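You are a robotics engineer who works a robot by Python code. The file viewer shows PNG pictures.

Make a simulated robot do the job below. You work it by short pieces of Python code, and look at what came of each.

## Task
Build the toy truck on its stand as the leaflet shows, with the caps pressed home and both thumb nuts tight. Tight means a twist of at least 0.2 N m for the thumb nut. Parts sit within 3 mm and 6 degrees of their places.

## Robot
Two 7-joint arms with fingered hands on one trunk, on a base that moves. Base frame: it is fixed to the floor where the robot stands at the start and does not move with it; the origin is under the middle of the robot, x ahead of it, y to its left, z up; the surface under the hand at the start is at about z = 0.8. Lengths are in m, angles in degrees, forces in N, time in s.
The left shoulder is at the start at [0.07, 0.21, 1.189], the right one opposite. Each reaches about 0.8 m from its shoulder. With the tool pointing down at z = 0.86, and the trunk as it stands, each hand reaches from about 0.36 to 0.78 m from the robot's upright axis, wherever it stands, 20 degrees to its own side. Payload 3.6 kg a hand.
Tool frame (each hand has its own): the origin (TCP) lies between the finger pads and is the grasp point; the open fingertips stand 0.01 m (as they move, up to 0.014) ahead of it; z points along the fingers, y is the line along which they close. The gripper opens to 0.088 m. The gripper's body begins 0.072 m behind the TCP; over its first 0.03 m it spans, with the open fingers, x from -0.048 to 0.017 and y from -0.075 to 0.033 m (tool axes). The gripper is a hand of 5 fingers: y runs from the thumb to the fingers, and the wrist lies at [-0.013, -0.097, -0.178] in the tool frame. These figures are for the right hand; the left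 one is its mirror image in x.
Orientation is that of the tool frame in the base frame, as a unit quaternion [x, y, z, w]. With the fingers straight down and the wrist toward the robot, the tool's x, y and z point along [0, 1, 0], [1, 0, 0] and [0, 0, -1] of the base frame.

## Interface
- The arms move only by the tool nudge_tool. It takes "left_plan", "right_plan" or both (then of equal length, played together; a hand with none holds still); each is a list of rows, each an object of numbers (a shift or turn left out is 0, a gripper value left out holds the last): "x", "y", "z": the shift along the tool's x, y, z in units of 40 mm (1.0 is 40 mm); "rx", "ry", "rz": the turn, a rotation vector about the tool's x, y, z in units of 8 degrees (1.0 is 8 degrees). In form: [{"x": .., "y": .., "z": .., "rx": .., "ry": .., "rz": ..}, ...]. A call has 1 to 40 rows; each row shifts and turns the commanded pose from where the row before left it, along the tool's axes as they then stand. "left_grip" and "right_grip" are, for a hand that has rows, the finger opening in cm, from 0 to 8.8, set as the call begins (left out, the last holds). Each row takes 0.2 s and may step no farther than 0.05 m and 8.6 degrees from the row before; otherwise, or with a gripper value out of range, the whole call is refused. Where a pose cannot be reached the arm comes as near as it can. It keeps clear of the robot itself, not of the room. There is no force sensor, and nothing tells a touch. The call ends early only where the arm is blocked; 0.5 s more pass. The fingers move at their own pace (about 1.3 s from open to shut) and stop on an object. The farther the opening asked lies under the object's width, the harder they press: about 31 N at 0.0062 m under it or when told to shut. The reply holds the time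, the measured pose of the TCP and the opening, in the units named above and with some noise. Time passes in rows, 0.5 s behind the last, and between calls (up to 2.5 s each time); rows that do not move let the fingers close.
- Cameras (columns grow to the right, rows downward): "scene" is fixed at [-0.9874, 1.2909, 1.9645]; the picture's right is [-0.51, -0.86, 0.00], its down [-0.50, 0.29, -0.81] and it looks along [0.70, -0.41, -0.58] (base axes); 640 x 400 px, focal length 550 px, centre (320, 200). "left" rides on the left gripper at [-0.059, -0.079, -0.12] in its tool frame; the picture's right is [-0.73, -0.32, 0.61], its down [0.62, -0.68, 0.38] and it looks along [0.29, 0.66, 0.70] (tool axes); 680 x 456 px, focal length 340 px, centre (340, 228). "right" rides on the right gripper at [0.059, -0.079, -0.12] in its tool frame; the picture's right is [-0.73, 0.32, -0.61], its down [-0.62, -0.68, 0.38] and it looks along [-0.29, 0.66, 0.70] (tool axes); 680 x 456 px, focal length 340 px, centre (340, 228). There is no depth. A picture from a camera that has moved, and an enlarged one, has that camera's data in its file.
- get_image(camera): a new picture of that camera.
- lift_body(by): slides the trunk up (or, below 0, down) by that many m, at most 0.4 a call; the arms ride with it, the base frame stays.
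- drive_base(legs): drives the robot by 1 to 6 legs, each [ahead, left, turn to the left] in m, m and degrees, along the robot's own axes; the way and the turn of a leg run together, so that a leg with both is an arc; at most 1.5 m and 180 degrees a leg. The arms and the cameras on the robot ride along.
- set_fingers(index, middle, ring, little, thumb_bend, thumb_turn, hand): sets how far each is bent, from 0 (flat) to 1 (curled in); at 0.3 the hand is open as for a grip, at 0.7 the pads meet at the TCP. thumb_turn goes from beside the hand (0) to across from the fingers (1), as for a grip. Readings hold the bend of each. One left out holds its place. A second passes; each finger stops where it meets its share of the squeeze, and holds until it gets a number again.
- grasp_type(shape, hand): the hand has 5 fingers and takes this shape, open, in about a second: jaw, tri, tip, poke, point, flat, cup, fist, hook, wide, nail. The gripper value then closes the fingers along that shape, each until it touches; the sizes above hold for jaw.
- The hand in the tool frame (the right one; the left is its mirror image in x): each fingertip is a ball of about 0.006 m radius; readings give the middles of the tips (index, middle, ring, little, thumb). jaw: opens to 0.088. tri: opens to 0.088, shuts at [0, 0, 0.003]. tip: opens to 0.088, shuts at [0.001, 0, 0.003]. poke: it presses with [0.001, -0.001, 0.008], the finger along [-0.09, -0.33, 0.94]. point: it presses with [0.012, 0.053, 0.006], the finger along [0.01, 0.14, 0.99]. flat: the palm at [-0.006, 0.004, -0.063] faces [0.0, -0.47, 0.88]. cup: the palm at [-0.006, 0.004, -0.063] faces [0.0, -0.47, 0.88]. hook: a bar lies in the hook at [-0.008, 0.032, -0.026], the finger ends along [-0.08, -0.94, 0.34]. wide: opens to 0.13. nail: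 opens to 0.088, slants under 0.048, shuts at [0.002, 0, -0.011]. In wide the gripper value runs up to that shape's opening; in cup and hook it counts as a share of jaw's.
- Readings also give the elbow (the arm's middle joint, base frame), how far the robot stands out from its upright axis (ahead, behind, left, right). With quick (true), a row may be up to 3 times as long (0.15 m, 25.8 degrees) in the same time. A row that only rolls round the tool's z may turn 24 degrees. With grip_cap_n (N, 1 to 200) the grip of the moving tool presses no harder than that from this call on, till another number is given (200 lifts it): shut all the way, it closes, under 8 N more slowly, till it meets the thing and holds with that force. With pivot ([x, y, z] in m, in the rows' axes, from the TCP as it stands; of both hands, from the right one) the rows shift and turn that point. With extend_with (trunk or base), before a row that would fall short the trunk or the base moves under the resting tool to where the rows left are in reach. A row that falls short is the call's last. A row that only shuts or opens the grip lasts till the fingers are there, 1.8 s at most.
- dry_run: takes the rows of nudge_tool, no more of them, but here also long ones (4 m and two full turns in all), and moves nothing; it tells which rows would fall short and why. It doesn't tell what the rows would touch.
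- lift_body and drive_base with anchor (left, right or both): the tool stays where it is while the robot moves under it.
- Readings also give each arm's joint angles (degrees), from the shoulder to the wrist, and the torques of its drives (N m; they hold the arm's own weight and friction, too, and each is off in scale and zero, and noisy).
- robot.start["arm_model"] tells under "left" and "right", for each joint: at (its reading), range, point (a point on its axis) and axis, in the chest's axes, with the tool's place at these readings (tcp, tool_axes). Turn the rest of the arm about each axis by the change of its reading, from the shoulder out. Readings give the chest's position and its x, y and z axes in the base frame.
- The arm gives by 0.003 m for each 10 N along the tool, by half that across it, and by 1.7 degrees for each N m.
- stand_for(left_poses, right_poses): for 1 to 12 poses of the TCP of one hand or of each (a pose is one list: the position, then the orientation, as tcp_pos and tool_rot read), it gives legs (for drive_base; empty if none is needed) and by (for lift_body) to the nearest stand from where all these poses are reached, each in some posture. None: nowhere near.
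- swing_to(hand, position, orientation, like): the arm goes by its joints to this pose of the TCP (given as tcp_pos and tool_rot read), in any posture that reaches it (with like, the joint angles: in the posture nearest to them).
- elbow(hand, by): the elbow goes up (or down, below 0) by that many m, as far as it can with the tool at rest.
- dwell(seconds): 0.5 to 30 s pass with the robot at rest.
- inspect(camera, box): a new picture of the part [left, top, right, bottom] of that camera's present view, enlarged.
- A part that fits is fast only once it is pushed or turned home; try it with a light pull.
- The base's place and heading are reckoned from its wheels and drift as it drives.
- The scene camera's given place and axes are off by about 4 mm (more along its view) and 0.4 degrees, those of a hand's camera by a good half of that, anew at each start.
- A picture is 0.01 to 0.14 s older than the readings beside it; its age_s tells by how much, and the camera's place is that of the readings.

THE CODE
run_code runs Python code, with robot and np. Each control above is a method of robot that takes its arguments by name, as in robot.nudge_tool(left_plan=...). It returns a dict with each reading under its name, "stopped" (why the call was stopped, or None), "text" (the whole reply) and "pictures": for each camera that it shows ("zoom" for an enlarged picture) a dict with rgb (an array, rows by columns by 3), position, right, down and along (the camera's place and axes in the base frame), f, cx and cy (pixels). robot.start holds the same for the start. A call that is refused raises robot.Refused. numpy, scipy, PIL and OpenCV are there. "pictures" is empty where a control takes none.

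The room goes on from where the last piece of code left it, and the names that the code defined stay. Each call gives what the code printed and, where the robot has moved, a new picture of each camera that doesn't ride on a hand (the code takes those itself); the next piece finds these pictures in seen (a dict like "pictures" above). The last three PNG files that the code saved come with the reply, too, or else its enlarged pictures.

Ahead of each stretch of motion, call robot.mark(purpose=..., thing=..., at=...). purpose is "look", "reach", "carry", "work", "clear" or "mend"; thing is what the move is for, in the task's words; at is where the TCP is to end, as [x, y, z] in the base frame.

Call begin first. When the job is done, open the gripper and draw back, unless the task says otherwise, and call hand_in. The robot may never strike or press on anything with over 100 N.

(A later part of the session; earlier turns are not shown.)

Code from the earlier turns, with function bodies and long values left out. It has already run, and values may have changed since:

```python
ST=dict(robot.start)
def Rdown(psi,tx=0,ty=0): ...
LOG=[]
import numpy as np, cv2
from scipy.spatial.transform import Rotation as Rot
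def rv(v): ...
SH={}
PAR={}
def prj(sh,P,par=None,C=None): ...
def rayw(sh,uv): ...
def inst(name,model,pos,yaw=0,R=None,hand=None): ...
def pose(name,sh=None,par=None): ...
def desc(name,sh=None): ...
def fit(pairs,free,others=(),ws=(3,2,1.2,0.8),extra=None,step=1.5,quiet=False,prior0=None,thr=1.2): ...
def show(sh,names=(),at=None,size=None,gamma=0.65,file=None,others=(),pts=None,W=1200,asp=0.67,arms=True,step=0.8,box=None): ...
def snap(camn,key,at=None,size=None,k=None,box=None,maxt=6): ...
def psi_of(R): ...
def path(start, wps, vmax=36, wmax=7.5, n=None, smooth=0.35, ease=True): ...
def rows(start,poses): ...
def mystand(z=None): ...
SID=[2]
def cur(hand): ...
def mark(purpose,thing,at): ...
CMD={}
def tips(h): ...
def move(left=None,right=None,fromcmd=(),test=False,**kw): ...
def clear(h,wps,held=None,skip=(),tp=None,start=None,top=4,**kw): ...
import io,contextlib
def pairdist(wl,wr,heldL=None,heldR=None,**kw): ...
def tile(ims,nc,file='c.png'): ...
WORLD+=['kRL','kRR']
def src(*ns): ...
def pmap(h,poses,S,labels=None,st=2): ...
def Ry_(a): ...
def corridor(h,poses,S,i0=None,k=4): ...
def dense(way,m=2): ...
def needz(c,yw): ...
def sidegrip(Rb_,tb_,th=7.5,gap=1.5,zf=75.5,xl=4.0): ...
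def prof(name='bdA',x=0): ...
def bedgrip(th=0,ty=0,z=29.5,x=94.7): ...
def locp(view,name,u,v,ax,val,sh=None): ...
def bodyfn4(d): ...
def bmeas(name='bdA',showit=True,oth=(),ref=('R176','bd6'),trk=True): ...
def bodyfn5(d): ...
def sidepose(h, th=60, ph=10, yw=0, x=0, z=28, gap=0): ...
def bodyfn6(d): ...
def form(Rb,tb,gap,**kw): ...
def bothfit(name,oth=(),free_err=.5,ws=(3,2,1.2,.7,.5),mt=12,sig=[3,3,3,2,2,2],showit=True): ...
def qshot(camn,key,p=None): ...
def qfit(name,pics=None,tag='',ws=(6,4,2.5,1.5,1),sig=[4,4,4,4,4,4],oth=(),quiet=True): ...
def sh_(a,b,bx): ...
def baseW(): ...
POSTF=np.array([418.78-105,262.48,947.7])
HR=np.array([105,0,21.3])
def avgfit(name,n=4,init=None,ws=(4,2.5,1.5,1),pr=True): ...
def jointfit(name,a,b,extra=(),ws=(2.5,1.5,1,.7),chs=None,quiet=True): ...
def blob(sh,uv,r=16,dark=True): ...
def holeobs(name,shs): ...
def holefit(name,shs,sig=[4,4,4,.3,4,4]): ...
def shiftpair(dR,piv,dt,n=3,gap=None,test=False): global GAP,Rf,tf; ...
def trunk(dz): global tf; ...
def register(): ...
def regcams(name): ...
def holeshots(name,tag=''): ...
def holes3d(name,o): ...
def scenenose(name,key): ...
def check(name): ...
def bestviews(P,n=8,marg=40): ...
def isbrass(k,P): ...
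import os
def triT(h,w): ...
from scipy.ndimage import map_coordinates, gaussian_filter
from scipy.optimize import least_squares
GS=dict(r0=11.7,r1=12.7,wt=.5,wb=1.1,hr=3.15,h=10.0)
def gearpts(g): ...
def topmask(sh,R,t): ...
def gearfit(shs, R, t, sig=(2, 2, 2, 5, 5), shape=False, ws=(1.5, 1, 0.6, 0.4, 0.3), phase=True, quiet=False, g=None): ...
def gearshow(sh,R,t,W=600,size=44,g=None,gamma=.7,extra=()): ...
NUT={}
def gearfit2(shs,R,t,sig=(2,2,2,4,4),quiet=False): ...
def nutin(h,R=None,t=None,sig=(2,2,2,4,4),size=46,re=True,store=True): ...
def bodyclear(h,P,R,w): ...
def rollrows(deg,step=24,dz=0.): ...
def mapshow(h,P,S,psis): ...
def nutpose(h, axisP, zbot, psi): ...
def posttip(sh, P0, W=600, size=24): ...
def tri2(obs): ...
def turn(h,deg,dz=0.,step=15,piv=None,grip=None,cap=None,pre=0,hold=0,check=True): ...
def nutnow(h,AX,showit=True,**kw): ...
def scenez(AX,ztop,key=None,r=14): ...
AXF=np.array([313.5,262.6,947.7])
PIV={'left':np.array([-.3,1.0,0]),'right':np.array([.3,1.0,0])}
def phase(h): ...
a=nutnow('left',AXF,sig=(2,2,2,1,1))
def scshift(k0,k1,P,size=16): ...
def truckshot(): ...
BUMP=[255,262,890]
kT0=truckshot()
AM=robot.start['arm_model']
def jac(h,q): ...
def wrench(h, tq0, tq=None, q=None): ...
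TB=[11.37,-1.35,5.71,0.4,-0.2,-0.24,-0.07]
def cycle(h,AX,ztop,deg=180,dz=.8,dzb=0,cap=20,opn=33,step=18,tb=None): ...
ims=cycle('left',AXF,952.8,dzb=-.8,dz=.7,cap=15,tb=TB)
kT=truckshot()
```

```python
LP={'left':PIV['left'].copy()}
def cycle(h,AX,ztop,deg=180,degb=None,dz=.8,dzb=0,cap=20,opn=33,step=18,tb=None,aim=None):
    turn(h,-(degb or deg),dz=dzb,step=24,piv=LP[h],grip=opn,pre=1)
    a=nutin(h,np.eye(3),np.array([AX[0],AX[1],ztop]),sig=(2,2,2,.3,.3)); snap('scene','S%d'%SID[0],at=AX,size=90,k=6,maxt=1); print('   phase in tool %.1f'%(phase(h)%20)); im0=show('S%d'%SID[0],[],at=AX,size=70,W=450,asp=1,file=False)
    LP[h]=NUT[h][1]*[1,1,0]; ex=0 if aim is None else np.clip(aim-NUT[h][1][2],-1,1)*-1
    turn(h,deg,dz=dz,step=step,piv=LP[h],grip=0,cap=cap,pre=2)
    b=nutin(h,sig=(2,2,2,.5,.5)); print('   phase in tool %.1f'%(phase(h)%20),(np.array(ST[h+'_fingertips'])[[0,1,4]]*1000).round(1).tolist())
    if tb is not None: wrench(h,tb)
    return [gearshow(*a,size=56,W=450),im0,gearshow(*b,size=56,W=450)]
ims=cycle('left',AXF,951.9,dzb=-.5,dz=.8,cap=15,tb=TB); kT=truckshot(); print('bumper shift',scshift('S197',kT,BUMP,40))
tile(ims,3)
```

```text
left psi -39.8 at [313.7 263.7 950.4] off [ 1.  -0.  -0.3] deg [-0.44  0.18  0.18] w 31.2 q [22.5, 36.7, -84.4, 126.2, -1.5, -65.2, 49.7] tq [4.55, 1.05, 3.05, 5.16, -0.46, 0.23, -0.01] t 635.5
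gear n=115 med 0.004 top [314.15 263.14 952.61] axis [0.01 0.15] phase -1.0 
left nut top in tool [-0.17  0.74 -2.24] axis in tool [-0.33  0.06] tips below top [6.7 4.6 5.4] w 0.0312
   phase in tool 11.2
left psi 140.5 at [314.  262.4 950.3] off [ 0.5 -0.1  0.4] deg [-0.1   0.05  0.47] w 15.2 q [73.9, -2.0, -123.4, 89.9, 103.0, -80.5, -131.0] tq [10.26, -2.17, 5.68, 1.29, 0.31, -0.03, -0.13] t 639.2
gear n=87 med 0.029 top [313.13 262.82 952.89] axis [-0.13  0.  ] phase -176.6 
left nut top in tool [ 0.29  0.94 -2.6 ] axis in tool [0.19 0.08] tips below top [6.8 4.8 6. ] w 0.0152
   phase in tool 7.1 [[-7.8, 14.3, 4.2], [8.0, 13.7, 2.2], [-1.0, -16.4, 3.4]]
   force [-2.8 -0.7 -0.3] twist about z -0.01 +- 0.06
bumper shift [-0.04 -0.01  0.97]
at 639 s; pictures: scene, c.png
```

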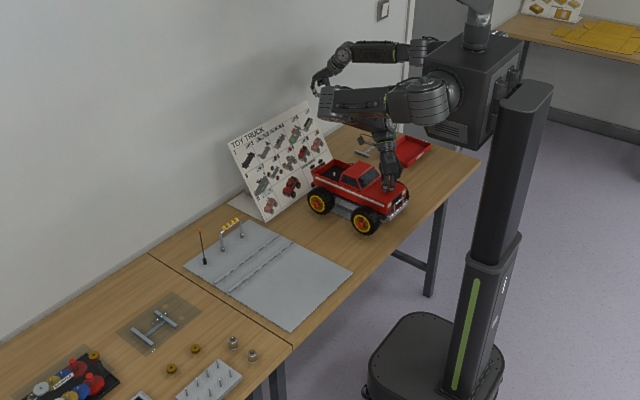

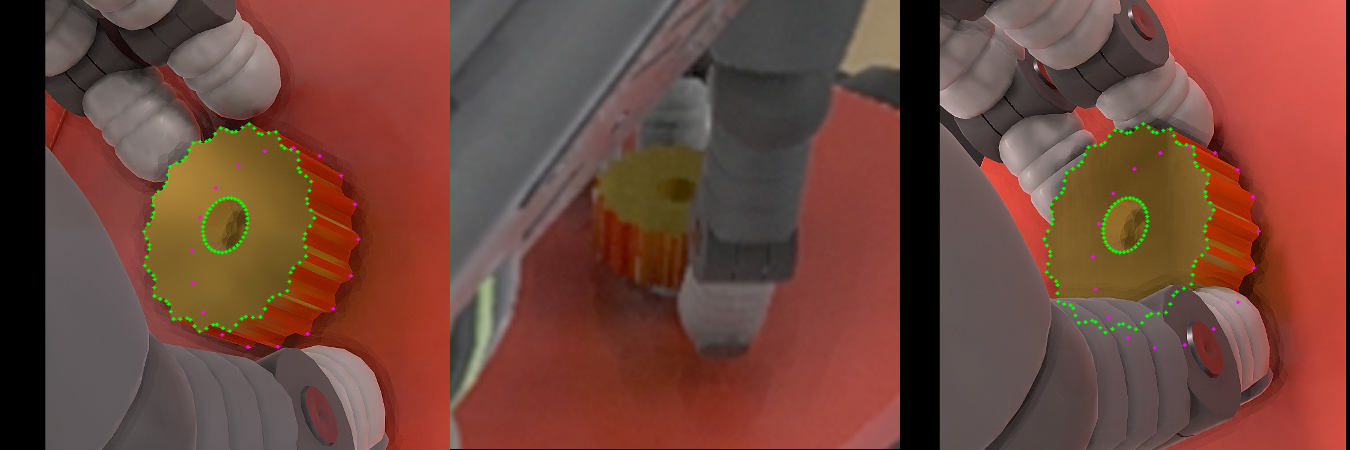

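```python
def scenez2(key,AX,z0,offs=(-9,-8,-7,-6,-5,-4)):
    P=np.array([AX[0],AX[1],z0]); t0,dd=rayw(key,prj(key,P[None])[0]); e=dd*[1,1,0]; e/=np.linalg.norm(e); f=np.cross(e,[0,0,1.]); im=SH[key]['img'].astype(np.float32); out=[]
    for o in offs:
        s=np.arange(-20,20,.1); uv=prj(key,P+o*f+s[:,None]*e); C=np.stack([map_coordinates(im[...,i],[uv[:,1]-.5,uv[:,0]-.5],order=1) for i in range(3)],-1)
        ol=((C[:,1]/C[:,0]>.68)&(C[:,2]/C[:,1]<.6)); lab,n=__import__('scipy.ndimage',fromlist=['label']).label(ol)
        if n==0: continue
        i=1+np.argmax(np.bincount(lab)[1:]); ss=s[lab==i]
        if abs((ss[-1]-ss[0])/2-np.sqrt(12.4**2-o*o))<2.2: out.append((ss[0]+ss[-1])/2)
    if not out: return np.nan
    return z0+np.median(out)*(-dd[2]/(dd@e))
for k_ in ('S209','S210','S213','S215','S217','S219'): print(k_,round(scenez2(k_,AXF,954 if k_>'S212' else 959),2))
tile([show(k_,[],at=AXF,size=50,W=400,asp=1,file=False) for k_ in ('S213','S215','S217','S219')],4)
```

```text
S209 961.79
S210 959.57
S213 956.2
S215 955.33
S217 954.91
S219 954.67
at 639 s; pictures: c.png
```

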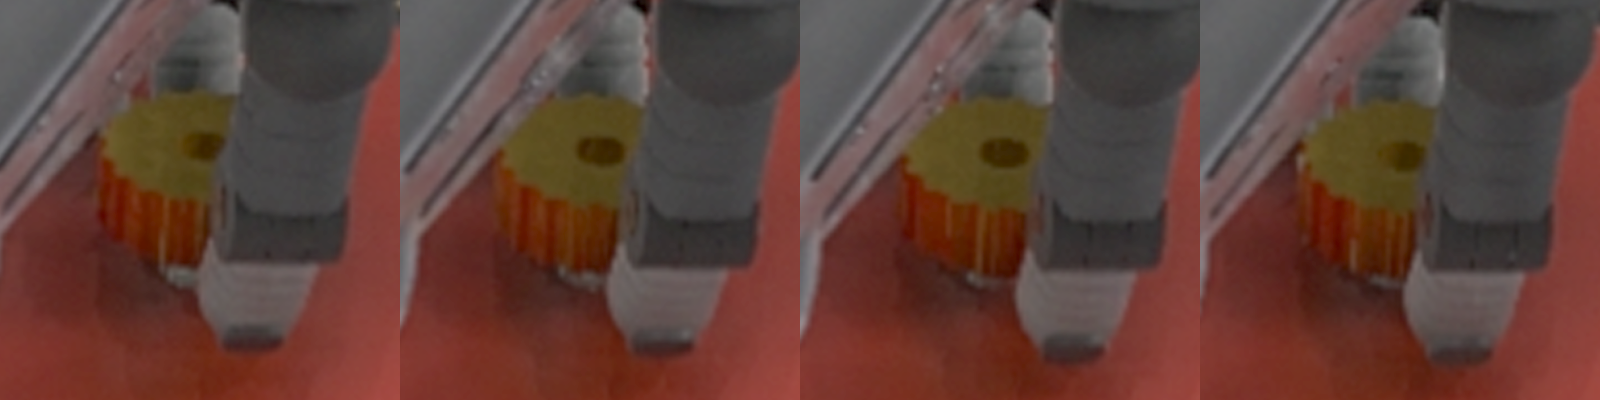

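```python
def cycles(h,AX,n,tb,cap=15,deg=180,opn=33,step=20,aim=-2.0):
    out=[]
    for i in range(n):
        Rt,tt=cur(h); zt=(Rt@NUT[h][1]+tt)[2]; dzb=float(np.clip((NUT[h][1][2]-aim)*.7,-1,1))
        with contextlib.redirect_stdout(io.StringIO()) as b:
            turn(h,-deg,dz=dzb,step=24,piv=LP[h],grip=opn,pre=1)
            a=nutin(h,np.eye(3),np.array([AX[0],AX[1],zt]),sig=(2,2,2,.3,.3)); ks='S%d'%SID[0]; snap('scene',ks,at=AX,size=90,k=6,maxt=1); p0=phase(h)%20; n0=NUT[h][1].copy(); zs=scenez2(ks,AX,zt+1)
            if np.hypot(*n0[:2])>4: print('off centre'); break
            LP[h]=n0*[1,1,0]
            r=turn(h,deg,dz=deg/360,step=step,piv=LP[h],grip=0,cap=cap,pre=2)
            c=nutin(h,sig=(2,2,2,.5,.5)); x=wrench(h,tb)
        print('stop',SID[0],'open: top',a[2].round(1),'scene z %.2f'%zs,'in tool',n0.round(1),'| end: in tool',NUT[h][1].round(1),'dphase %.1f'%((phase(h)-p0+10)%20-10),'F',x[:3].round(1),'twist %.2f'%x[5],'w %.1f'%(ST[h+'_grip_width']*1000),'tips x',(np.array(ST[h+'_fingertips'])[[0,1,4],0]*1000).round(1),'psi err %.2f'%np.degrees(Rot.from_matrix(cur(h)[0]@CMD[h][0].T).as_rotvec())[2],r.get('stopped') or '')
        out=[gearshow(*a,size=56,W=450),show(ks,[],at=AX,size=70,W=450,asp=1,file=False),gearshow(*c,size=56,W=450)]
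        if abs(x[5])>.13 or r.get('stopped'): break
    return out
ims=cycles('left',AXF,3,TB); kT=truckshot(); print('bumper shift',scshift('S197',kT,BUMP,40),ST['t'])
tile(ims,3)
```

```text
stop 222 open: top [314.2 263.3 952.1] scene z 954.08 in tool [ 0.3  1.5 -1.6] | end: in tool [ 1.6  1.9 -2.4] dphase -7.1 F [-1.2 -1.9  1.8] twist -0.01 w 18.1 tips x [-6.8  8.3 -1.2] psi err 0.15 
stop 224 open: top [315.  262.5 951.7] scene z 953.69 in tool [ 0.5  0.4 -2.3] | end: in tool [ 1.8  1.2 -2.8] dphase 4.9 F [-4.6 -0.8  1.1] twist 0.01 w 19.3 tips x [-7.5  7.4 -0.7] psi err 0.27 
stop 226 open: top [313.9 262.6 951.5] scene z 953.17 in tool [ 0.1  1.1 -1.4] | end: in tool [-0.2  1.8 -2. ] dphase -7.6 F [-0.4 -0.7 -1.4] twist 0.00 w 17.1 tips x [-7.6  7.5 -1.2] psi err 0.23 
bumper shift [-0.67  0.41  0.97] 660.7
at 661 s; pictures: scene, c.png
```

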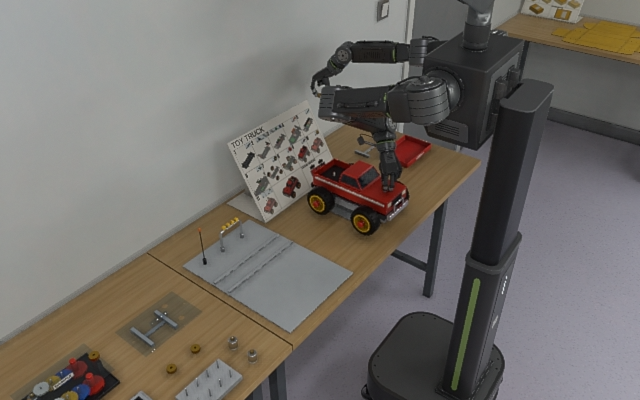

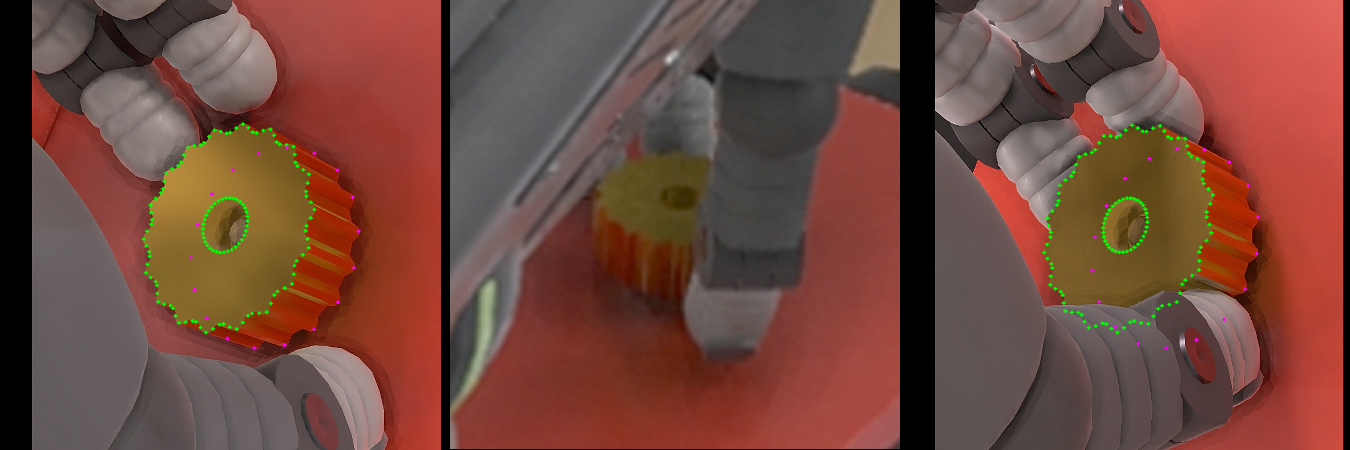

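```python
ims=cycles('left',AXF,3,TB,aim=-1.7); kT=truckshot(); print('bumper shift',scshift('S197',kT,BUMP,40),ST['t'],ST['left_joint torques'])
tile(ims,3)
```

```text
stop 228 open: top [314.  263.  951.2] scene z 952.56 in tool [ 0.   1.3 -2. ] | end: in tool [ 1.4  2.  -2.4] dphase -6.7 F [-1.3 -2.4 -1.5] twist 0.01 w 18.1 tips x [-8.2  7.1 -0.8] psi err 0.28 
stop 230 open: top [314.4 263.2 950.6] scene z 952.28 in tool [-0.1  0.9 -1.7] | end: in tool [ 3.8  0.6 -3. ] dphase 3.3 F [-4.3 -4.9 -0.4] twist -0.14 w 16.8 tips x [-8.6  8.2 -4.4] psi err 0.83 
bumper shift [ 0.63 -0.45  0.97] 675.5 [9.93, -4.34, 6.91, 1.96, 0.54, 0.75, -0.37]
at 675 s; pictures: scene, c.png
```

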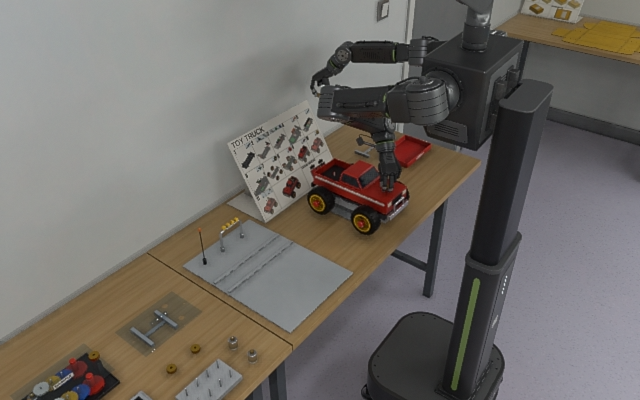

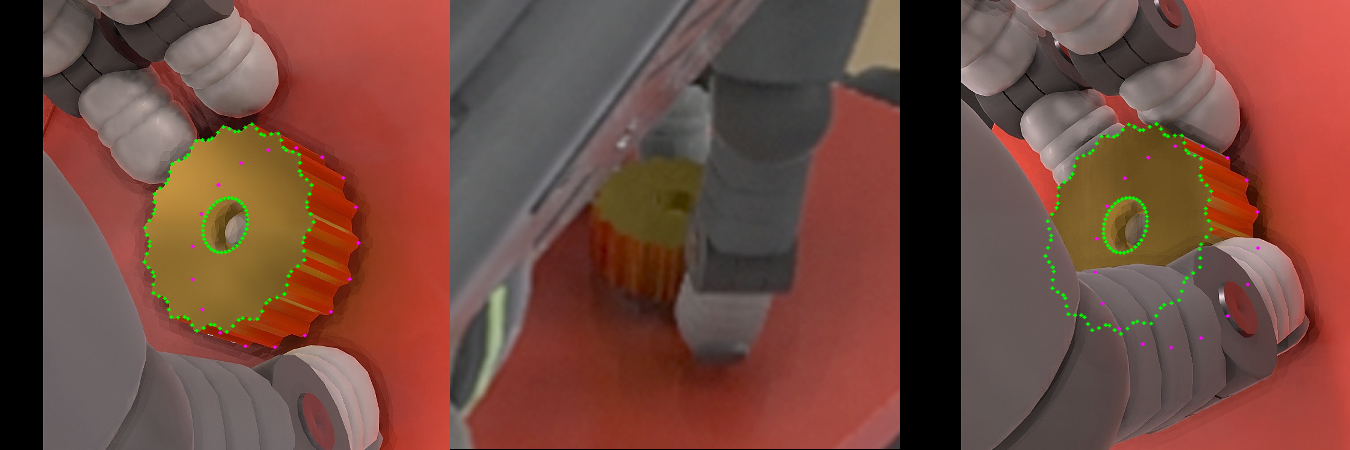

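```python
def wphase(R): return np.degrees(np.arctan2(R[1,0],R[0,0]))%20
Rt,tt=cur('left'); print('world phase under load %.1f'%wphase(Rt@NUT['left'][0]))
turn('left',-50,dz=-.6,step=24,piv=LP['left'],grip=33,pre=2)
a=nutin('left',np.eye(3),np.array([313.4,262.8,950.]),sig=(2,2,2,.3,.3)); print('world phase free %.1f'%wphase(a[1])); LP['left']=NUT['left'][1]*[1,1,0]; TB2=list(ST['left_joint torques'])
turn('left',25,dz=0,step=8,piv=LP['left'],grip=0,cap=200,pre=4)
b=nutin('left',sig=(2,2,2,.3,.3)); print('world phase %.1f'%wphase(b[1])); tips('left'); wrench('left',(np.array(TB2)+TB)/2)
tile([gearshow(*a,size=56,W=500),gearshow(*b,size=56,W=500)],2)
```

```text
world phase under load 14.2
left psi -170.1 at [314.1 263.6 948.1] off [ 0.   0.6 -1.9] deg [ 0.16 -0.14 -0.09] w 31.5 q [71.4, 13.3, -118.5, 95.2, 108.2, -60.8, -100.5] tq [11.35, -0.11, 5.12, 2.04, 0.26, -0.1, -0.08] t 678.9
gear n=104 med 0.009 top [312.69 262.87 949.33] axis [-0.01 -0.2 ] phase -6.4 
left nut top in tool [ 0.5   1.55 -1.23] axis in tool [ 0.06 -0.12] tips below top [4.9 3.8 4.9] w 0.0315
world phase free 13.6
left psi 165.2 at [315.6 263.7 947.9] off [ 1.3  1.3 -2.1] deg [-0.07  0.12  0.21] w 12.3 q [72.2, 5.4, -120.1, 90.6, 107.2, -72.6, -117.0] tq [12.5, -2.78, 7.04, 1.64, 0.36, 0.57, -0.23] t 682.1
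gear n=69 med 0.007 top [313.6  262.09 949.68] axis [ 0.09 -0.03] phase -26.7 
left nut top in tool [ 2.09  1.56 -1.75] axis in tool [0.1  0.01] tips below top [2.8 5.1 3.3] w 0.0123
world phase 13.3
left tips tool [[-13.2, 7.5, 1.0], [4.5, 15.5, 3.4], [20.6, -4.6, -54.7], [-5.6, -13.8, 1.5]] bend [0.69, 0.61, 1.0, 1.0, 0.61, 0.98]
   force [ 0.1 -4.3  2.3] twist about z -0.05 +- 0.06
at 682 s; pictures: scene, c.png
```

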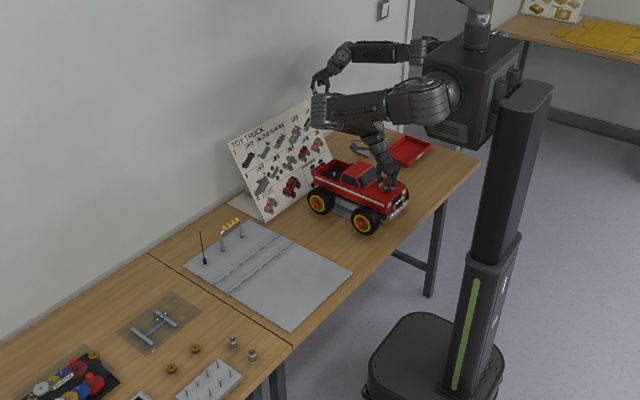

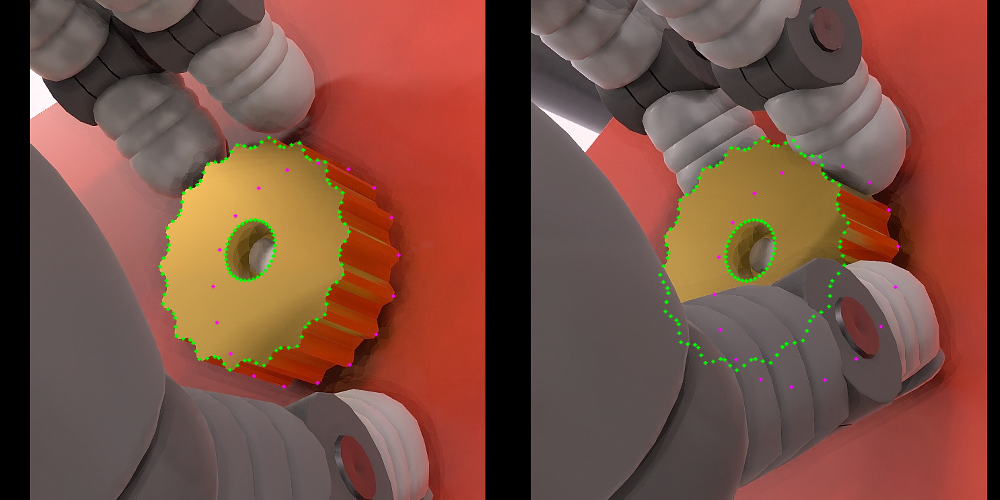

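```python
Rt,tt=cur('left'); Rc,tc=CMD['left']; print('cmd',tc.round(1),'cur',tt.round(1))
# open and re-centre: nut at tool (-0.8, 0.8)
Rg=Rdown(-180); AXn=np.array([313.0,262.7,0]); Pg=AXn-Rg@[-.8,.8,0]; Pg[2]=949.0
move(left=[(Pg,Rg)],lg=33,fromcmd=['left'],pre=2,n=2)
a=nutin('left',np.eye(3),np.array([313.0,262.8,949.6]),sig=(2,2,2,.3,.3)); print('world phase free %.1f'%wphase(a[1])); LP['left']=NUT['left'][1]*[1,1,0]; TB3=np.array(ST['left_joint torques']); tips('left')
move(left=[],lg=0,cap=22,n=0,quiet=True)
b=nutin('left',sig=(2,2,2,.3,.3)); print('world phase %.1f'%wphase(b[1])); tips('left'); wrench('left',TB3)
tile([gearshow(*a,size=56,W=500),gearshow(*b,size=56,W=500)],2)
```

```text
cmd [314.3 262.4 950. ] cur [315.6 263.7 947.9]
left rows 4 at [314.1 262.5 946.4] off [ 0.3  0.6 -2.6] deg [ 0.07 -0.05  0.36] w 33.8 q [71.0, 10.3, -118.2, 93.0, 107.6, -66.4, -106.9]
stop 233 t 684.3 chest z 1.3886
gear n=92 med 0.004 top [312.98 262.46 948.83] axis [ 0.02 -0.1 ] phase -6.3 
left nut top in tool [ 0.05  1.1  -2.41] axis in tool [ 0.03 -0.08] tips below top [5.6 5.5 4.1] w 0.0338
world phase free 13.7
left tips tool [[-7.6, 22.6, 3.2], [7.1, 23.2, 3.1], [21.3, -6.2, -47.4], [-0.1, -22.6, 1.7]] bend [0.55, 0.55, 0.95, 0.96, 0.54, 1.0]
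gear n=73 med 0.006 top [313.16 262.11 949.88] axis [ 0.06 -0.21] phase -6.7 
left nut top in tool [-1.12  0.62 -2.62] axis in tool [ 0.11 -0.03] tips below top [6.3 5.4 3.8] w 0.0155
world phase 13.3
left tips tool [[-8.1, 14.3, 3.7], [5.6, 14.2, 2.8], [20.5, -6.3, -50.8], [0.9, -16.1, 1.2]] bend [0.62, 0.63, 0.99, 1.0, 0.61, 1.0]
   force [1.8 1.1 0.3] twist about z -0.09 +- 0.06
at 686 s; pictures: scene, c.png
```

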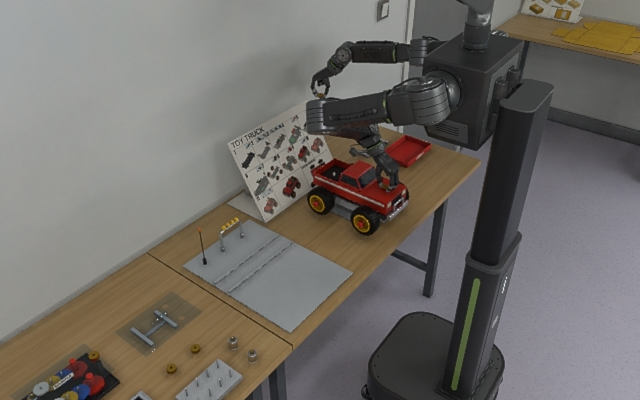

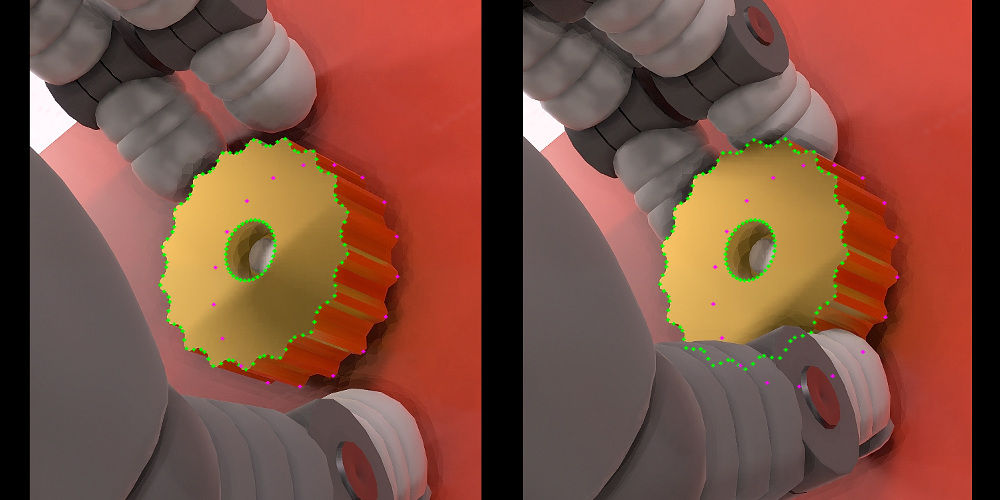

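```python
def tighten(h,n,tb0,tb1=None,span=40,deg=8,stop=9):
    ims=[]; p0=psi_of(cur(h)[0])
    for i in range(n):
        LP[h]=NUT[h][1]*[1,1,0]; Rt,tt=cur(h); Rw,tw=Rt@NUT[h][0],Rt@NUT[h][1]+tt
        with contextlib.redirect_stdout(io.StringIO()) as b_:
            turn(h,deg,step=deg/2+.1,piv=LP[h]); b=nutin(h,Rw,tw,sig=(2,2,2,.3,.3)); f=((p0-psi_of(cur(h)[0]))%360)/span
            x=wrench(h,tb0 if tb1 is None else np.array(tb0)*(1-f)+np.array(tb1)*f)
        tp=np.array(ST[h+'_fingertips'])[[0,1,4]]*1000; d=tp[:,:2]-NUT[h][1][:2]
        print('psi %.1f err %.2f'%(psi_of(cur(h)[0]),np.degrees(Rot.from_matrix(cur(h)[0]@CMD[h][0].T).as_rotvec())[2]),'nut phase %.1f'%wphase(b[1]),'in tool',NUT[h][1].round(1),'tip ang',np.degrees(np.arctan2(d[:,1],d[:,0])).round(),'r',np.hypot(*d.T).round(1),'F',x[:3].round(1),'twist %.2f'%x[5],'tq',ST[h+'_joint torques'])
        ims.append(gearshow(*b,size=56,W=330))
        if abs(x[5])>stop: break
    return ims
ims=tighten('left',3,TB3,TB); tile(ims,3)
```

```text
psi 172.5 err 0.48 nut phase 13.2 in tool [-2.1  0.3 -2.5] tip ang [107.  56. -94.] r [15.6 14.3 16.4] F [2.7 1.1 1.3] twist -0.12 tq [12.99, -0.63, 5.25, 0.63, -0.11, -0.36, -0.09]
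psi 164.5 err 0.46 nut phase 12.6 in tool [-1.5  0.7 -2.4] tip ang [109.  49. -96.] r [15.5 15.8 17. ] F [ 2.2 -0.3  1.6] twist -0.16 tq [12.49, -0.36, 6.15, 1.03, -0.16, -0.15, -0.18]
psi 156.3 err 0.31 nut phase 12.0 in tool [-5.5 -3.1 -1.6] tip ang [98. 34. 21.] r [15.7 16.  16.6] F [10.2  1.6  2.3] twist -0.09 tq [16.49, 1.59, 6.16, -2.05, -1.58, -0.51, -0.04]
at 689 s; pictures: scene, c.png
```

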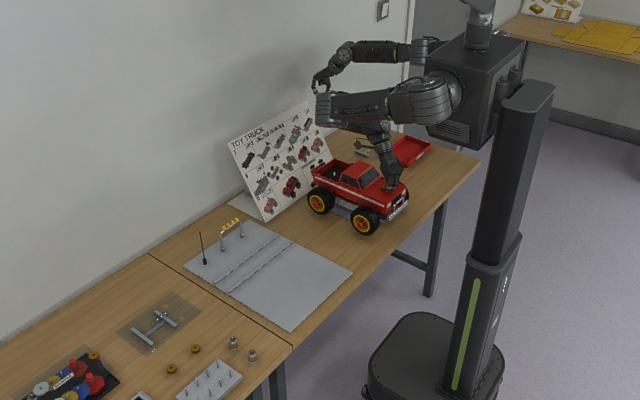

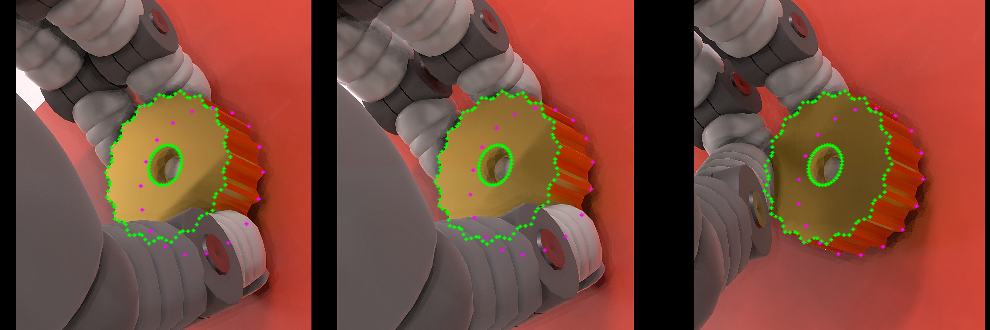

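```python
move(left=[],lg=36,n=0)
a=nutin('left',np.eye(3),np.array([313.3,262.8,949.6]),sig=(2,2,2,.3,.3)); print('world phase free %.1f'%wphase(a[1])); tips('left'); print(ST['left_joint torques'])
kT=truckshot(); print('bumper shift',scshift('S197',kT,BUMP,40),'since T0: rear wheel',scshift(kT0,kT,[510,378,862],50),'front wheel',scshift(kT0,kT,[327,378,862],50))
tile([gearshow(*a,size=56,W=500),show(kT,[],W=750,file=False)],2)
```

```text
left rows 1 at [314.  262.2 948.5] off [ 6.6  2.2 -0.8] deg [-0.09 -0.04  0.12] w 37.2 q [72.0, 2.9, -120.5, 89.9, 105.2, -76.2, -122.0]
stop 238 t 690.5 chest z 1.3901
gear n=118 med 0.010 top [313.45 264.13 950.72] axis [ 0.02 -0.13] phase -7.8 
left nut top in tool [-1.55  1.23 -2.22] axis in tool [0.37 0.04] tips below top [5.4 5.  5.4] w 0.0372
world phase free 12.2
left tips tool [[-6.5, 23.4, 3.2], [6.9, 24.7, 2.9], [20.9, -5.2, -45.8], [0.1, -24.9, 3.2]] bend [0.54, 0.53, 0.95, 0.97, 0.53, 1.0]
[10.84, -0.91, 5.26, 1.46, 0.28, -0.25, -0.01]
bumper shift [-0.92  0.79  0.96] since T0: rear wheel [-0.62 -0.17  0.98] front wheel [-1.12  0.29  0.98]
at 691 s; pictures: scene, c.png
```

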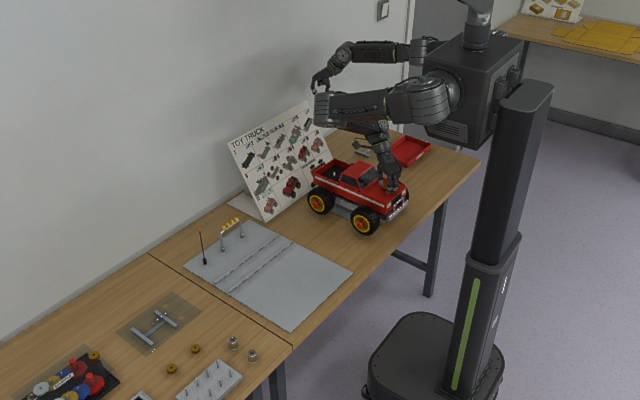

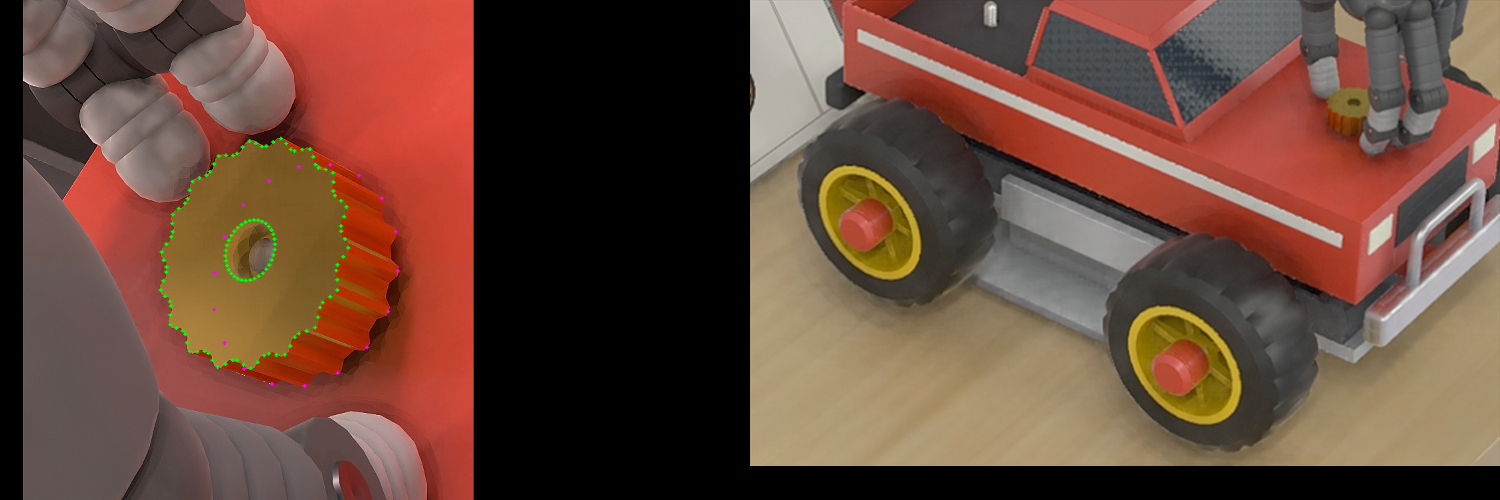

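```python
for h in('left','right'):
    seen_=set()
    for i,l in enumerate(LOG):
        if h+'_bend' in l and l[h+'_bend'][5]<0.955:
            key=(round(l[h+'_bend'][5]*20),round(l[h+'_bend'][4]*10),l[h+'_shape'])
            if key in seen_: continue
            seen_.add(key); print(h,i,l[h+'_shape'],l[h+'_bend'],(np.array(l[h+'_fingertips'])*1000).round(1)[[0,1,4]].tolist())
print(len(LOG),TB3)
# gravity model of the joint torques, fitted robustly to all logged stops
def gravreg(h,q):
    m=AM[h]; R=np.eye(3); t=np.zeros(3); P=[];A=[];Rs_=[]
    for i in range(7):
        a=R@np.array(m['axis'][i]); p=R@np.array(m['point'][i])+t; P.append(p); A.append(a); Ri=rv(a/np.linalg.norm(a)*np.radians(q[i]-m['at'][i])); R=Ri@R; t=Ri@(t-p)+p; Rs_.append(R.copy())
    g=np.array([0,0,9.81]); Y=np.zeros((7,28))
    for j in range(7):
        for i in range(j+1):
            w=np.cross(g,A[i]); Y[i,4*j]=w@(P[j]-P[i]); Y[i,4*j+1:4*j+4]=w@Rs_[j]
    return Y
GM={}
for h in('left','right'):
    Q=[];TQs=[];SG=[]; last=None; sg=np.zeros(7)
    for l in LOG:
        if h+'_joint angles' not in l: continue
        q=np.array(l[h+'_joint angles']);
        if last is not None:
            d=q-last; mv=np.abs(d)>.7; sg=np.where(mv,np.sign(d),sg)
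            if np.abs(d).max()<.7: continue
        last=q; Q.append(q); TQs.append(l[h+'_joint torques']); SG.append(sg.copy())
    Q,TQs,SG=map(np.array,(Q,TQs,SG)); Y=np.array([gravreg(h,q) for q in Q]); s0=np.array([.4,.4,.3,.3,.1,.1,.025])
    def f(x): return np.r_[((TQs-(Y@x[:28])*(1+x[28:35])-x[35:42]-SG*x[42:49])/s0).ravel(),x[:28]/3,x[28:35]/.05]
    x=least_squares(f,np.zeros(49),loss='soft_l1').x; x=least_squares(f,x,loss='cauchy').x; GM[h]=x; r=f(x)[:TQs.size].reshape(-1,7)*s0
    print(h,len(Q),'scale',x[28:35].round(3),'zero',x[35:42].round(2),'friction',x[42:49].round(3),'MAD',(1.48*np.median(abs(r),0)).round(3),'last link',x[25:28].round(3))
```

```text
left 25 point [0.25, 0.96, 0.96, 0.96, 0.98, 0.59] [[-11.7, 57.0, -1.4], [7.6, -6.9, -43.9], [-14.7, 28.0, -21.4]]
left 26 point [0.28, 1.0, 1.0, 1.0, 0.99, 0.87] [[-12.0, 54.7, -1.6], [8.3, -6.1, -48.4], [-14.8, 25.9, -22.3]]
left 78 point [0.27, 0.96, 0.95, 0.95, 0.99, 0.56] [[-11.9, 54.6, -0.4], [8.3, -5.8, -43.7], [-16.1, 29.0, -23.8]]
left 139 poke [0.69, 0.9, 0.93, 0.92, 1.0, 0.91] [[-0.8, 3.0, 4.1], [8.9, -3.7, -35.3], [-10.0, 2.0, -32.7]]
right 140 poke [0.69, 0.91, 0.91, 0.91, 1.0, 0.92] [[2.2, 3.7, 3.9], [-7.2, -3.0, -37.4], [10.1, 0.7, -32.3]]
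245 [10.74 -0.48  5.48  1.75  0.39 -0.1  -0.02]
left 143 scale [ 0.001  0.024  0.003 -0.03  -0.021  0.008  0.007] zero [ 0.03  0.17  0.47  0.06 -0.12 -0.07 -0.07] friction [ 0.148  0.149 -0.051  0.043 -0.025 -0.011  0.007] MAD [0.461 0.616 0.301 0.337 0.093 0.102 0.045] last link [ 0.02  -0.003 -0.022]
right 74 scale [-0.011 -0.041  0.026  0.026  0.    -0.01   0.002] zero [-0.58  0.72 -0.27 -1.44  0.02  0.1  -0.08] friction [ 0.157  0.091  0.012  0.089 -0.009 -0.021 -0.003] MAD [0.474 0.636 0.195 0.332 0.101 0.093 0.042] last link [ 0.021  0.003 -0.025]
at 691 s; pictures: none, as the robot has not moved
```

```python
st=mystand(); print(st)
for z in (1.39,1.25):
    print('trunk',z); mapshow('right',[523.8,262.5,928],(st[0],st[1],z,st[3]),range(180,-76,-15))
print(ST['right_joint angles'])
```

```text
(np.float64(0.04723348598150524), np.float64(0.24553608248490683), np.float64(1.3901), 2.6000000000000014)
trunk 1.39
  180 -
  165 -
  150                                                 00000110    
  135                                           0001122233310     
  120                                        001223344555420      
  105                                     001223345567775420      
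   90                                  001122344567789865430      
   75                              0001112334456678999765432      
   60                             0111223334456677899976543210    
   45                             0122333444455667778876543210    
   30                             0012333344444455556666543210    
   15                              012233333333333333444543210    
    0                              0012222111111111111222333210   
  -15                               01111000         0001112210   
  -30                                000                 0011110  
  -45                                                      00110  
  -60                                                        010  
  -75                                                         00  
trunk 1.25
  180                                                             
  165                                                      000    
  150                                                 0011121     
  135                                              0112233210     
  120                                           011233455420      
  105                                         01223456675431      
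   90                                       0012345667865432      
   75                                      001234456787654321     
   60                                      0112334567776543210    
   45                                      0011223445666543210    
   30                                         00112234455432100   
   15                                             00112234432100  
    0                                                  011232210  
  -15                                                     0122110 
  -30                                                       012100
  -45                                                        01110
  -60                                                         0110
  -75                                                          000
[67.3, 26.5, -67.5, 41.2, 68.7, -45.1, -1.3]
at 691 s; pictures: none, as the robot has not moved
```

```python
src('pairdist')
inst('nF','nut',[313.5,263.3,939.8]); 
if 'nF' not in WORLD: WORLD.append('nF')
Rl,tl=cur('left'); RLp=Rdown(-55)
wl=[(tl+[0,0,30],Rl,15),(np.array([345,310,1030.]),Rdown(-175)),(np.array([450,430,1030.]),Rdown(-115)),(np.array([590,505,1005.]),RLp)]
AXR=np.array([523.8,263.0,922.]); P_,R_=nutpose('right',AXR,AXR[2]+17,138)
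wr=[(np.array([660,40,1050.]),Rdown(50)),(np.array([560,170,1030.]),Rdown(105)),(P_+[0,-5,45],Rdown(135)),(P_,R_,15)]
clear('left',wl,skip=['table']); clear('right',wr,skip=['table'])
move(left=wl,right=wr,test=True)
S=cur('right'); rr=rows(S,path(S,wr+[(P_-[0,0,24],R_)],vmax=60,wmax=12)); k=len(rr); rr+=rollrows(158,18)
print(k,[l[:200] for l in robot.dry_run(right_plan=rr)['text'].split('\n') if 'fingertips at' not in l])
```

```text
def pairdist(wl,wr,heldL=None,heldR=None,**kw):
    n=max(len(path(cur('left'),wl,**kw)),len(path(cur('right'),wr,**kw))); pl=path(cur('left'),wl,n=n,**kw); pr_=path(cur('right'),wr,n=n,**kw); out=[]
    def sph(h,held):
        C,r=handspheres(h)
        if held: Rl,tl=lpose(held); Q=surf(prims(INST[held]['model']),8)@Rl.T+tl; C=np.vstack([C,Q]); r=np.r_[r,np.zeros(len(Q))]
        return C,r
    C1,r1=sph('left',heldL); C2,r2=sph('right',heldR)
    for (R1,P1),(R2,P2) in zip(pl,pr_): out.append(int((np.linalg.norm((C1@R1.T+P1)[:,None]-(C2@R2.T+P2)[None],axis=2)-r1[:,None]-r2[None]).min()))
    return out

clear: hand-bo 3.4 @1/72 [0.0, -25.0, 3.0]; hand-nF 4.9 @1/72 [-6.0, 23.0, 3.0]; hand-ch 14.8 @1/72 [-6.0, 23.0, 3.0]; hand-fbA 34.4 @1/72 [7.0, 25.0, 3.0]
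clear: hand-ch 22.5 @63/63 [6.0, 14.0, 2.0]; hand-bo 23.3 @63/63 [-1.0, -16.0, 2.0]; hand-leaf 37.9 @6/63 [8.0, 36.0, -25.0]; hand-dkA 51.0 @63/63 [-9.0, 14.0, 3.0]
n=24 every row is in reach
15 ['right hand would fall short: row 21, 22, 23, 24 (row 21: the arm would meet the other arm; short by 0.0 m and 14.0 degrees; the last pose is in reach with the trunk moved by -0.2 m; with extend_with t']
at 691 s; pictures: scene
```

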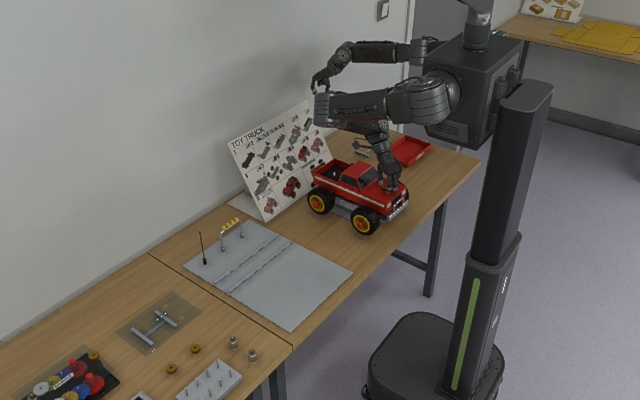

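```python
print(min(pairdist(wl,wr)))
mark('carry','rear thumb nut',P_-[0,0,18])
move(left=wl,right=wr)
a=nutin('right'); sR=a[0]; snap('right',sR+'w',maxt=6); sL='L%d'%SID[0]; snap('left',sL,at=AXR,size=120,maxt=4); snap('left',sL+'w',maxt=4)
tile([gearshow(*a,size=64,W=500,extra=[AXR]),show(sL,['bdA'],W=600,asp=.83,at=AXR+[0,0,10],size=110,file=False,step=3,pts=[AXR]),show(sL+'w',['bdA'],W=700,file=False,step=4)],3)
```

```text
117
left rows 24 at [ 590.4  502.7 1005.7] off [ 0.4 -2.3  0.7] deg [-0.08 -0.17 -0.12] w 37.1 q [82.2, 48.1, -118.1, 78.1, 128.5, -26.2, -55.4]
right rows 24 at [523.3 263.4 950.4] off [-1.3  0.4 -0. ] deg [ 0.06  0.35 -0.13] w 19.1 q [62.8, 7.3, -92.6, 45.9, 112.7, -73.9, -106.8]
stop 239 t 696.9 chest z 1.3919
gear n=80 med 0.004 top [522.4  263.12 951.87] axis [-0.31  0.33] phase 117.3 
right nut top in tool [ 0.81  0.52 -1.45] axis in tool [0.15 0.75] tips below top [4.4 4.7 4.2] w 0.0191
at 697 s; pictures: scene
```

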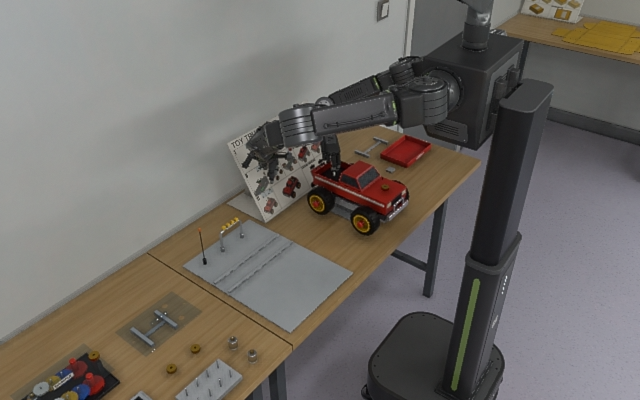

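```python
ims=[gearshow(*a,size=64,W=480,extra=[AXR]),show(sL,['bdA'],W=560,asp=.83,at=AXR+[0,0,10],size=110,file=False,step=3),show(sL+'w_',['bdA'],W=680,file=False,step=4)]
print([i.shape for i in ims]); tile(ims,3); print(os.path.getsize('c.png'))
```

```text
[(480, 480, 3), (464, 560, 3), (456, 680, 3)]
854516
at 697 s; pictures: none, as the robot has not moved
```

View /workdir/runs/start0/c.png

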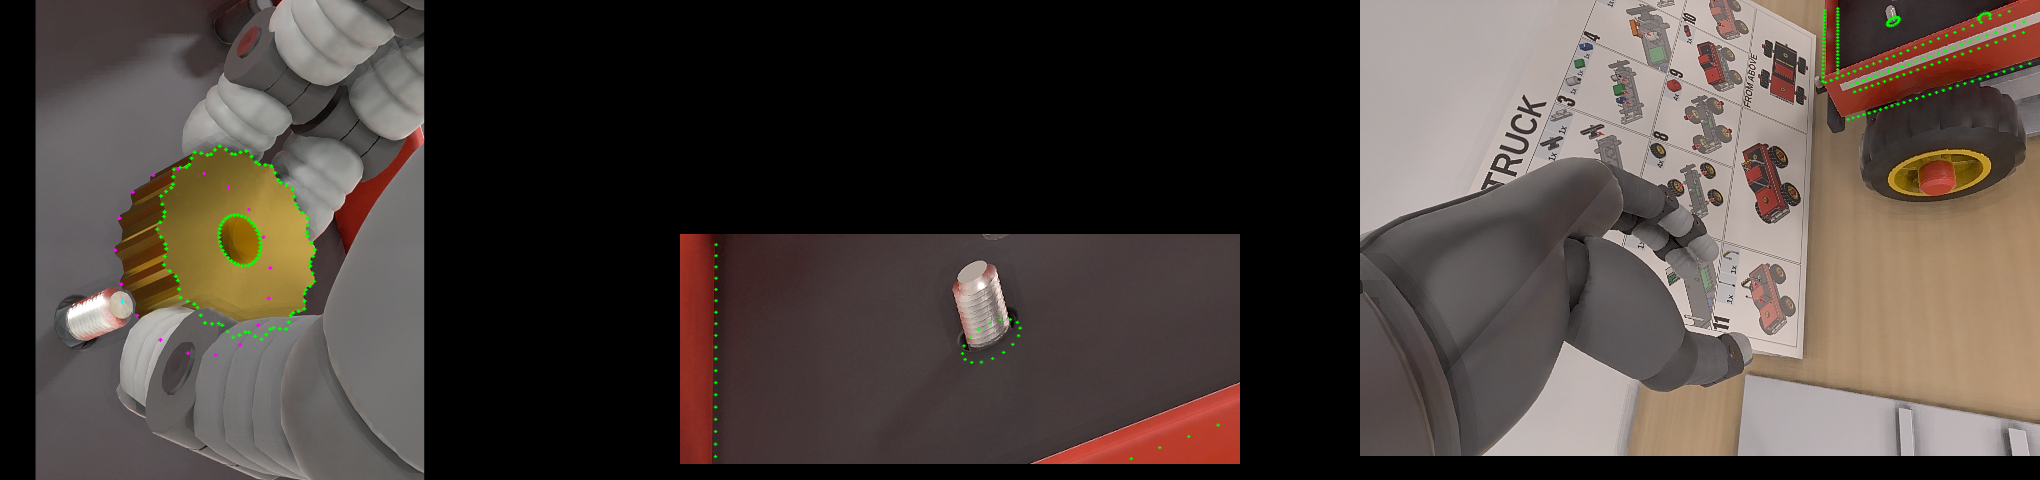

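```python
inst('bq','body',pose('bdA')[1],R=pose('bdA')[0])
fit([('bq',sR+'w')],{'pose_bq':[2,2,2,.7,.4,.5]},ws=(2.5,1.5,1,.7,.5),others=['bq']); print(desc('bq')); R_b,t_b=pose('bq'); hr=R_b@HR+t_b; print('rear hole',hr.round(2))
snap('right',sR+'p',at=AXR,size=30,k=6,maxt=1); c1,Q=posttip(sR+'p',np.array([AXR[0],AXR[1],hr[2]+11.0])); print('tip from right camera',c1.round(2))
c2,Q2=posttip(sL,AXR+[0,-1,0]); X,ms=tri2([(sR+'p',c1),(sL,c2)]); print('two cameras',X.round(2),ms)
Rt,tt=cur('right'); Rn_,tn_=Rt@NUT['right'][0],Rt@NUT['right'][1]+tt; print('collar bottom',(tn_-13*Rn_[:,2]).round(2))
G0={**GS,'r0':60,'r1':61,'hr':59}
tile([gearshow(sR+'p',Rn_,c1-[0,0,4],size=26,W=450,extra=[Q],g=G0),gearshow(sL,Rn_,c2-[0,0,4],size=26,W=450,extra=[Q2],g=G0),show(sR+'w',['bq'],W=660,file=False,step=4)],3)
```

```text
bq/R239w n=970/1244 med=0.25 in0.3=54%
bq: [419.25 262.57 890.63]  rx -0.15 ry -0.88 yaw 0.10
rear hole [523.91 262.81 913.53]
tip from right camera [524.52 261.1  924.53]
two cameras [523.89 262.73 922.03] 0.6308626093959763
collar bottom [522.47 263.04 938.87]
at 697 s; pictures: c.png
```

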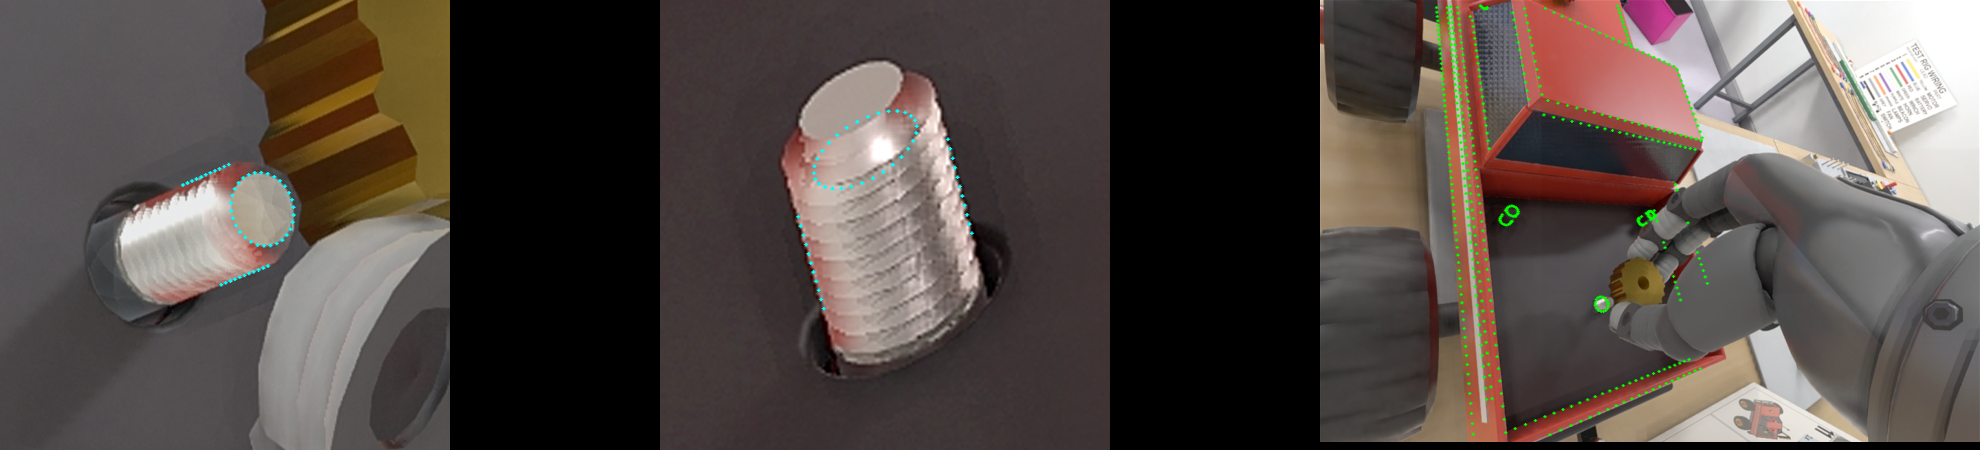

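```python
c2,Q2=posttip(sL,AXR+[0,-1,2.5]); X,ms=tri2([(sR+'p',c1),(sL,c2)]); print('two cameras',X.round(2),ms)
inst('bq2','body',pose('bq')[1],R=pose('bq')[0]); kL='err_%d_left'%SID[0]
fit([('bq',sL+'w'),('bq',sR+'w'),('bq',sL)],{'pose_bq':[2,2,2,.7,.4,.5],kL:[.1,.1,.1,1.5,1.5,1.5]},ws=(2.5,1.5,1,.7,.5),others=['bq']); print(desc('bq'),PAR[kL].round(2)); R_b,t_b=pose('bq'); print('rear hole',(R_b@HR+t_b).round(2))
c2,Q2=posttip(sL,c2+PAR[kL][3:]); X,ms=tri2([(sR+'p',c1),(sL,c2)]); print('two cameras, registered',X.round(2),ms)
snap('scene','S%d'%SID[0],at=AXR,size=110,k=6,maxt=1)
tile([gearshow(sL,Rn_,c2-[0,0,4],size=26,W=450,extra=[Q2],g=G0),show(sL+'w',['bq'],W=660,file=False,step=3,at=[520,280,920],size=150),show('S%d'%SID[0],[],at=AXR,size=90,W=450,asp=1,file=False)],3)
```

```text
two cameras [524.08 261.59 923.75] 0.6817132444674151
  bq/L239w n=403/410 med=0.25 in0.3=60%
  bq/R239w n=1177/1236 med=0.21 in0.3=61%
  bq/L239 n=282/308 med=0.08 in0.3=82%
bq: [419.11 261.76 891.39]  rx -0.39 ry -0.54 yaw -0.45 [-0.06 -0.11 -0.01  1.13 -0.21 -1.71]
rear hole [523.9  261.08 913.68]
two cameras, registered [524.6  262.22 922.89] 0.5725921822003478
at 697 s; pictures: c.png
```

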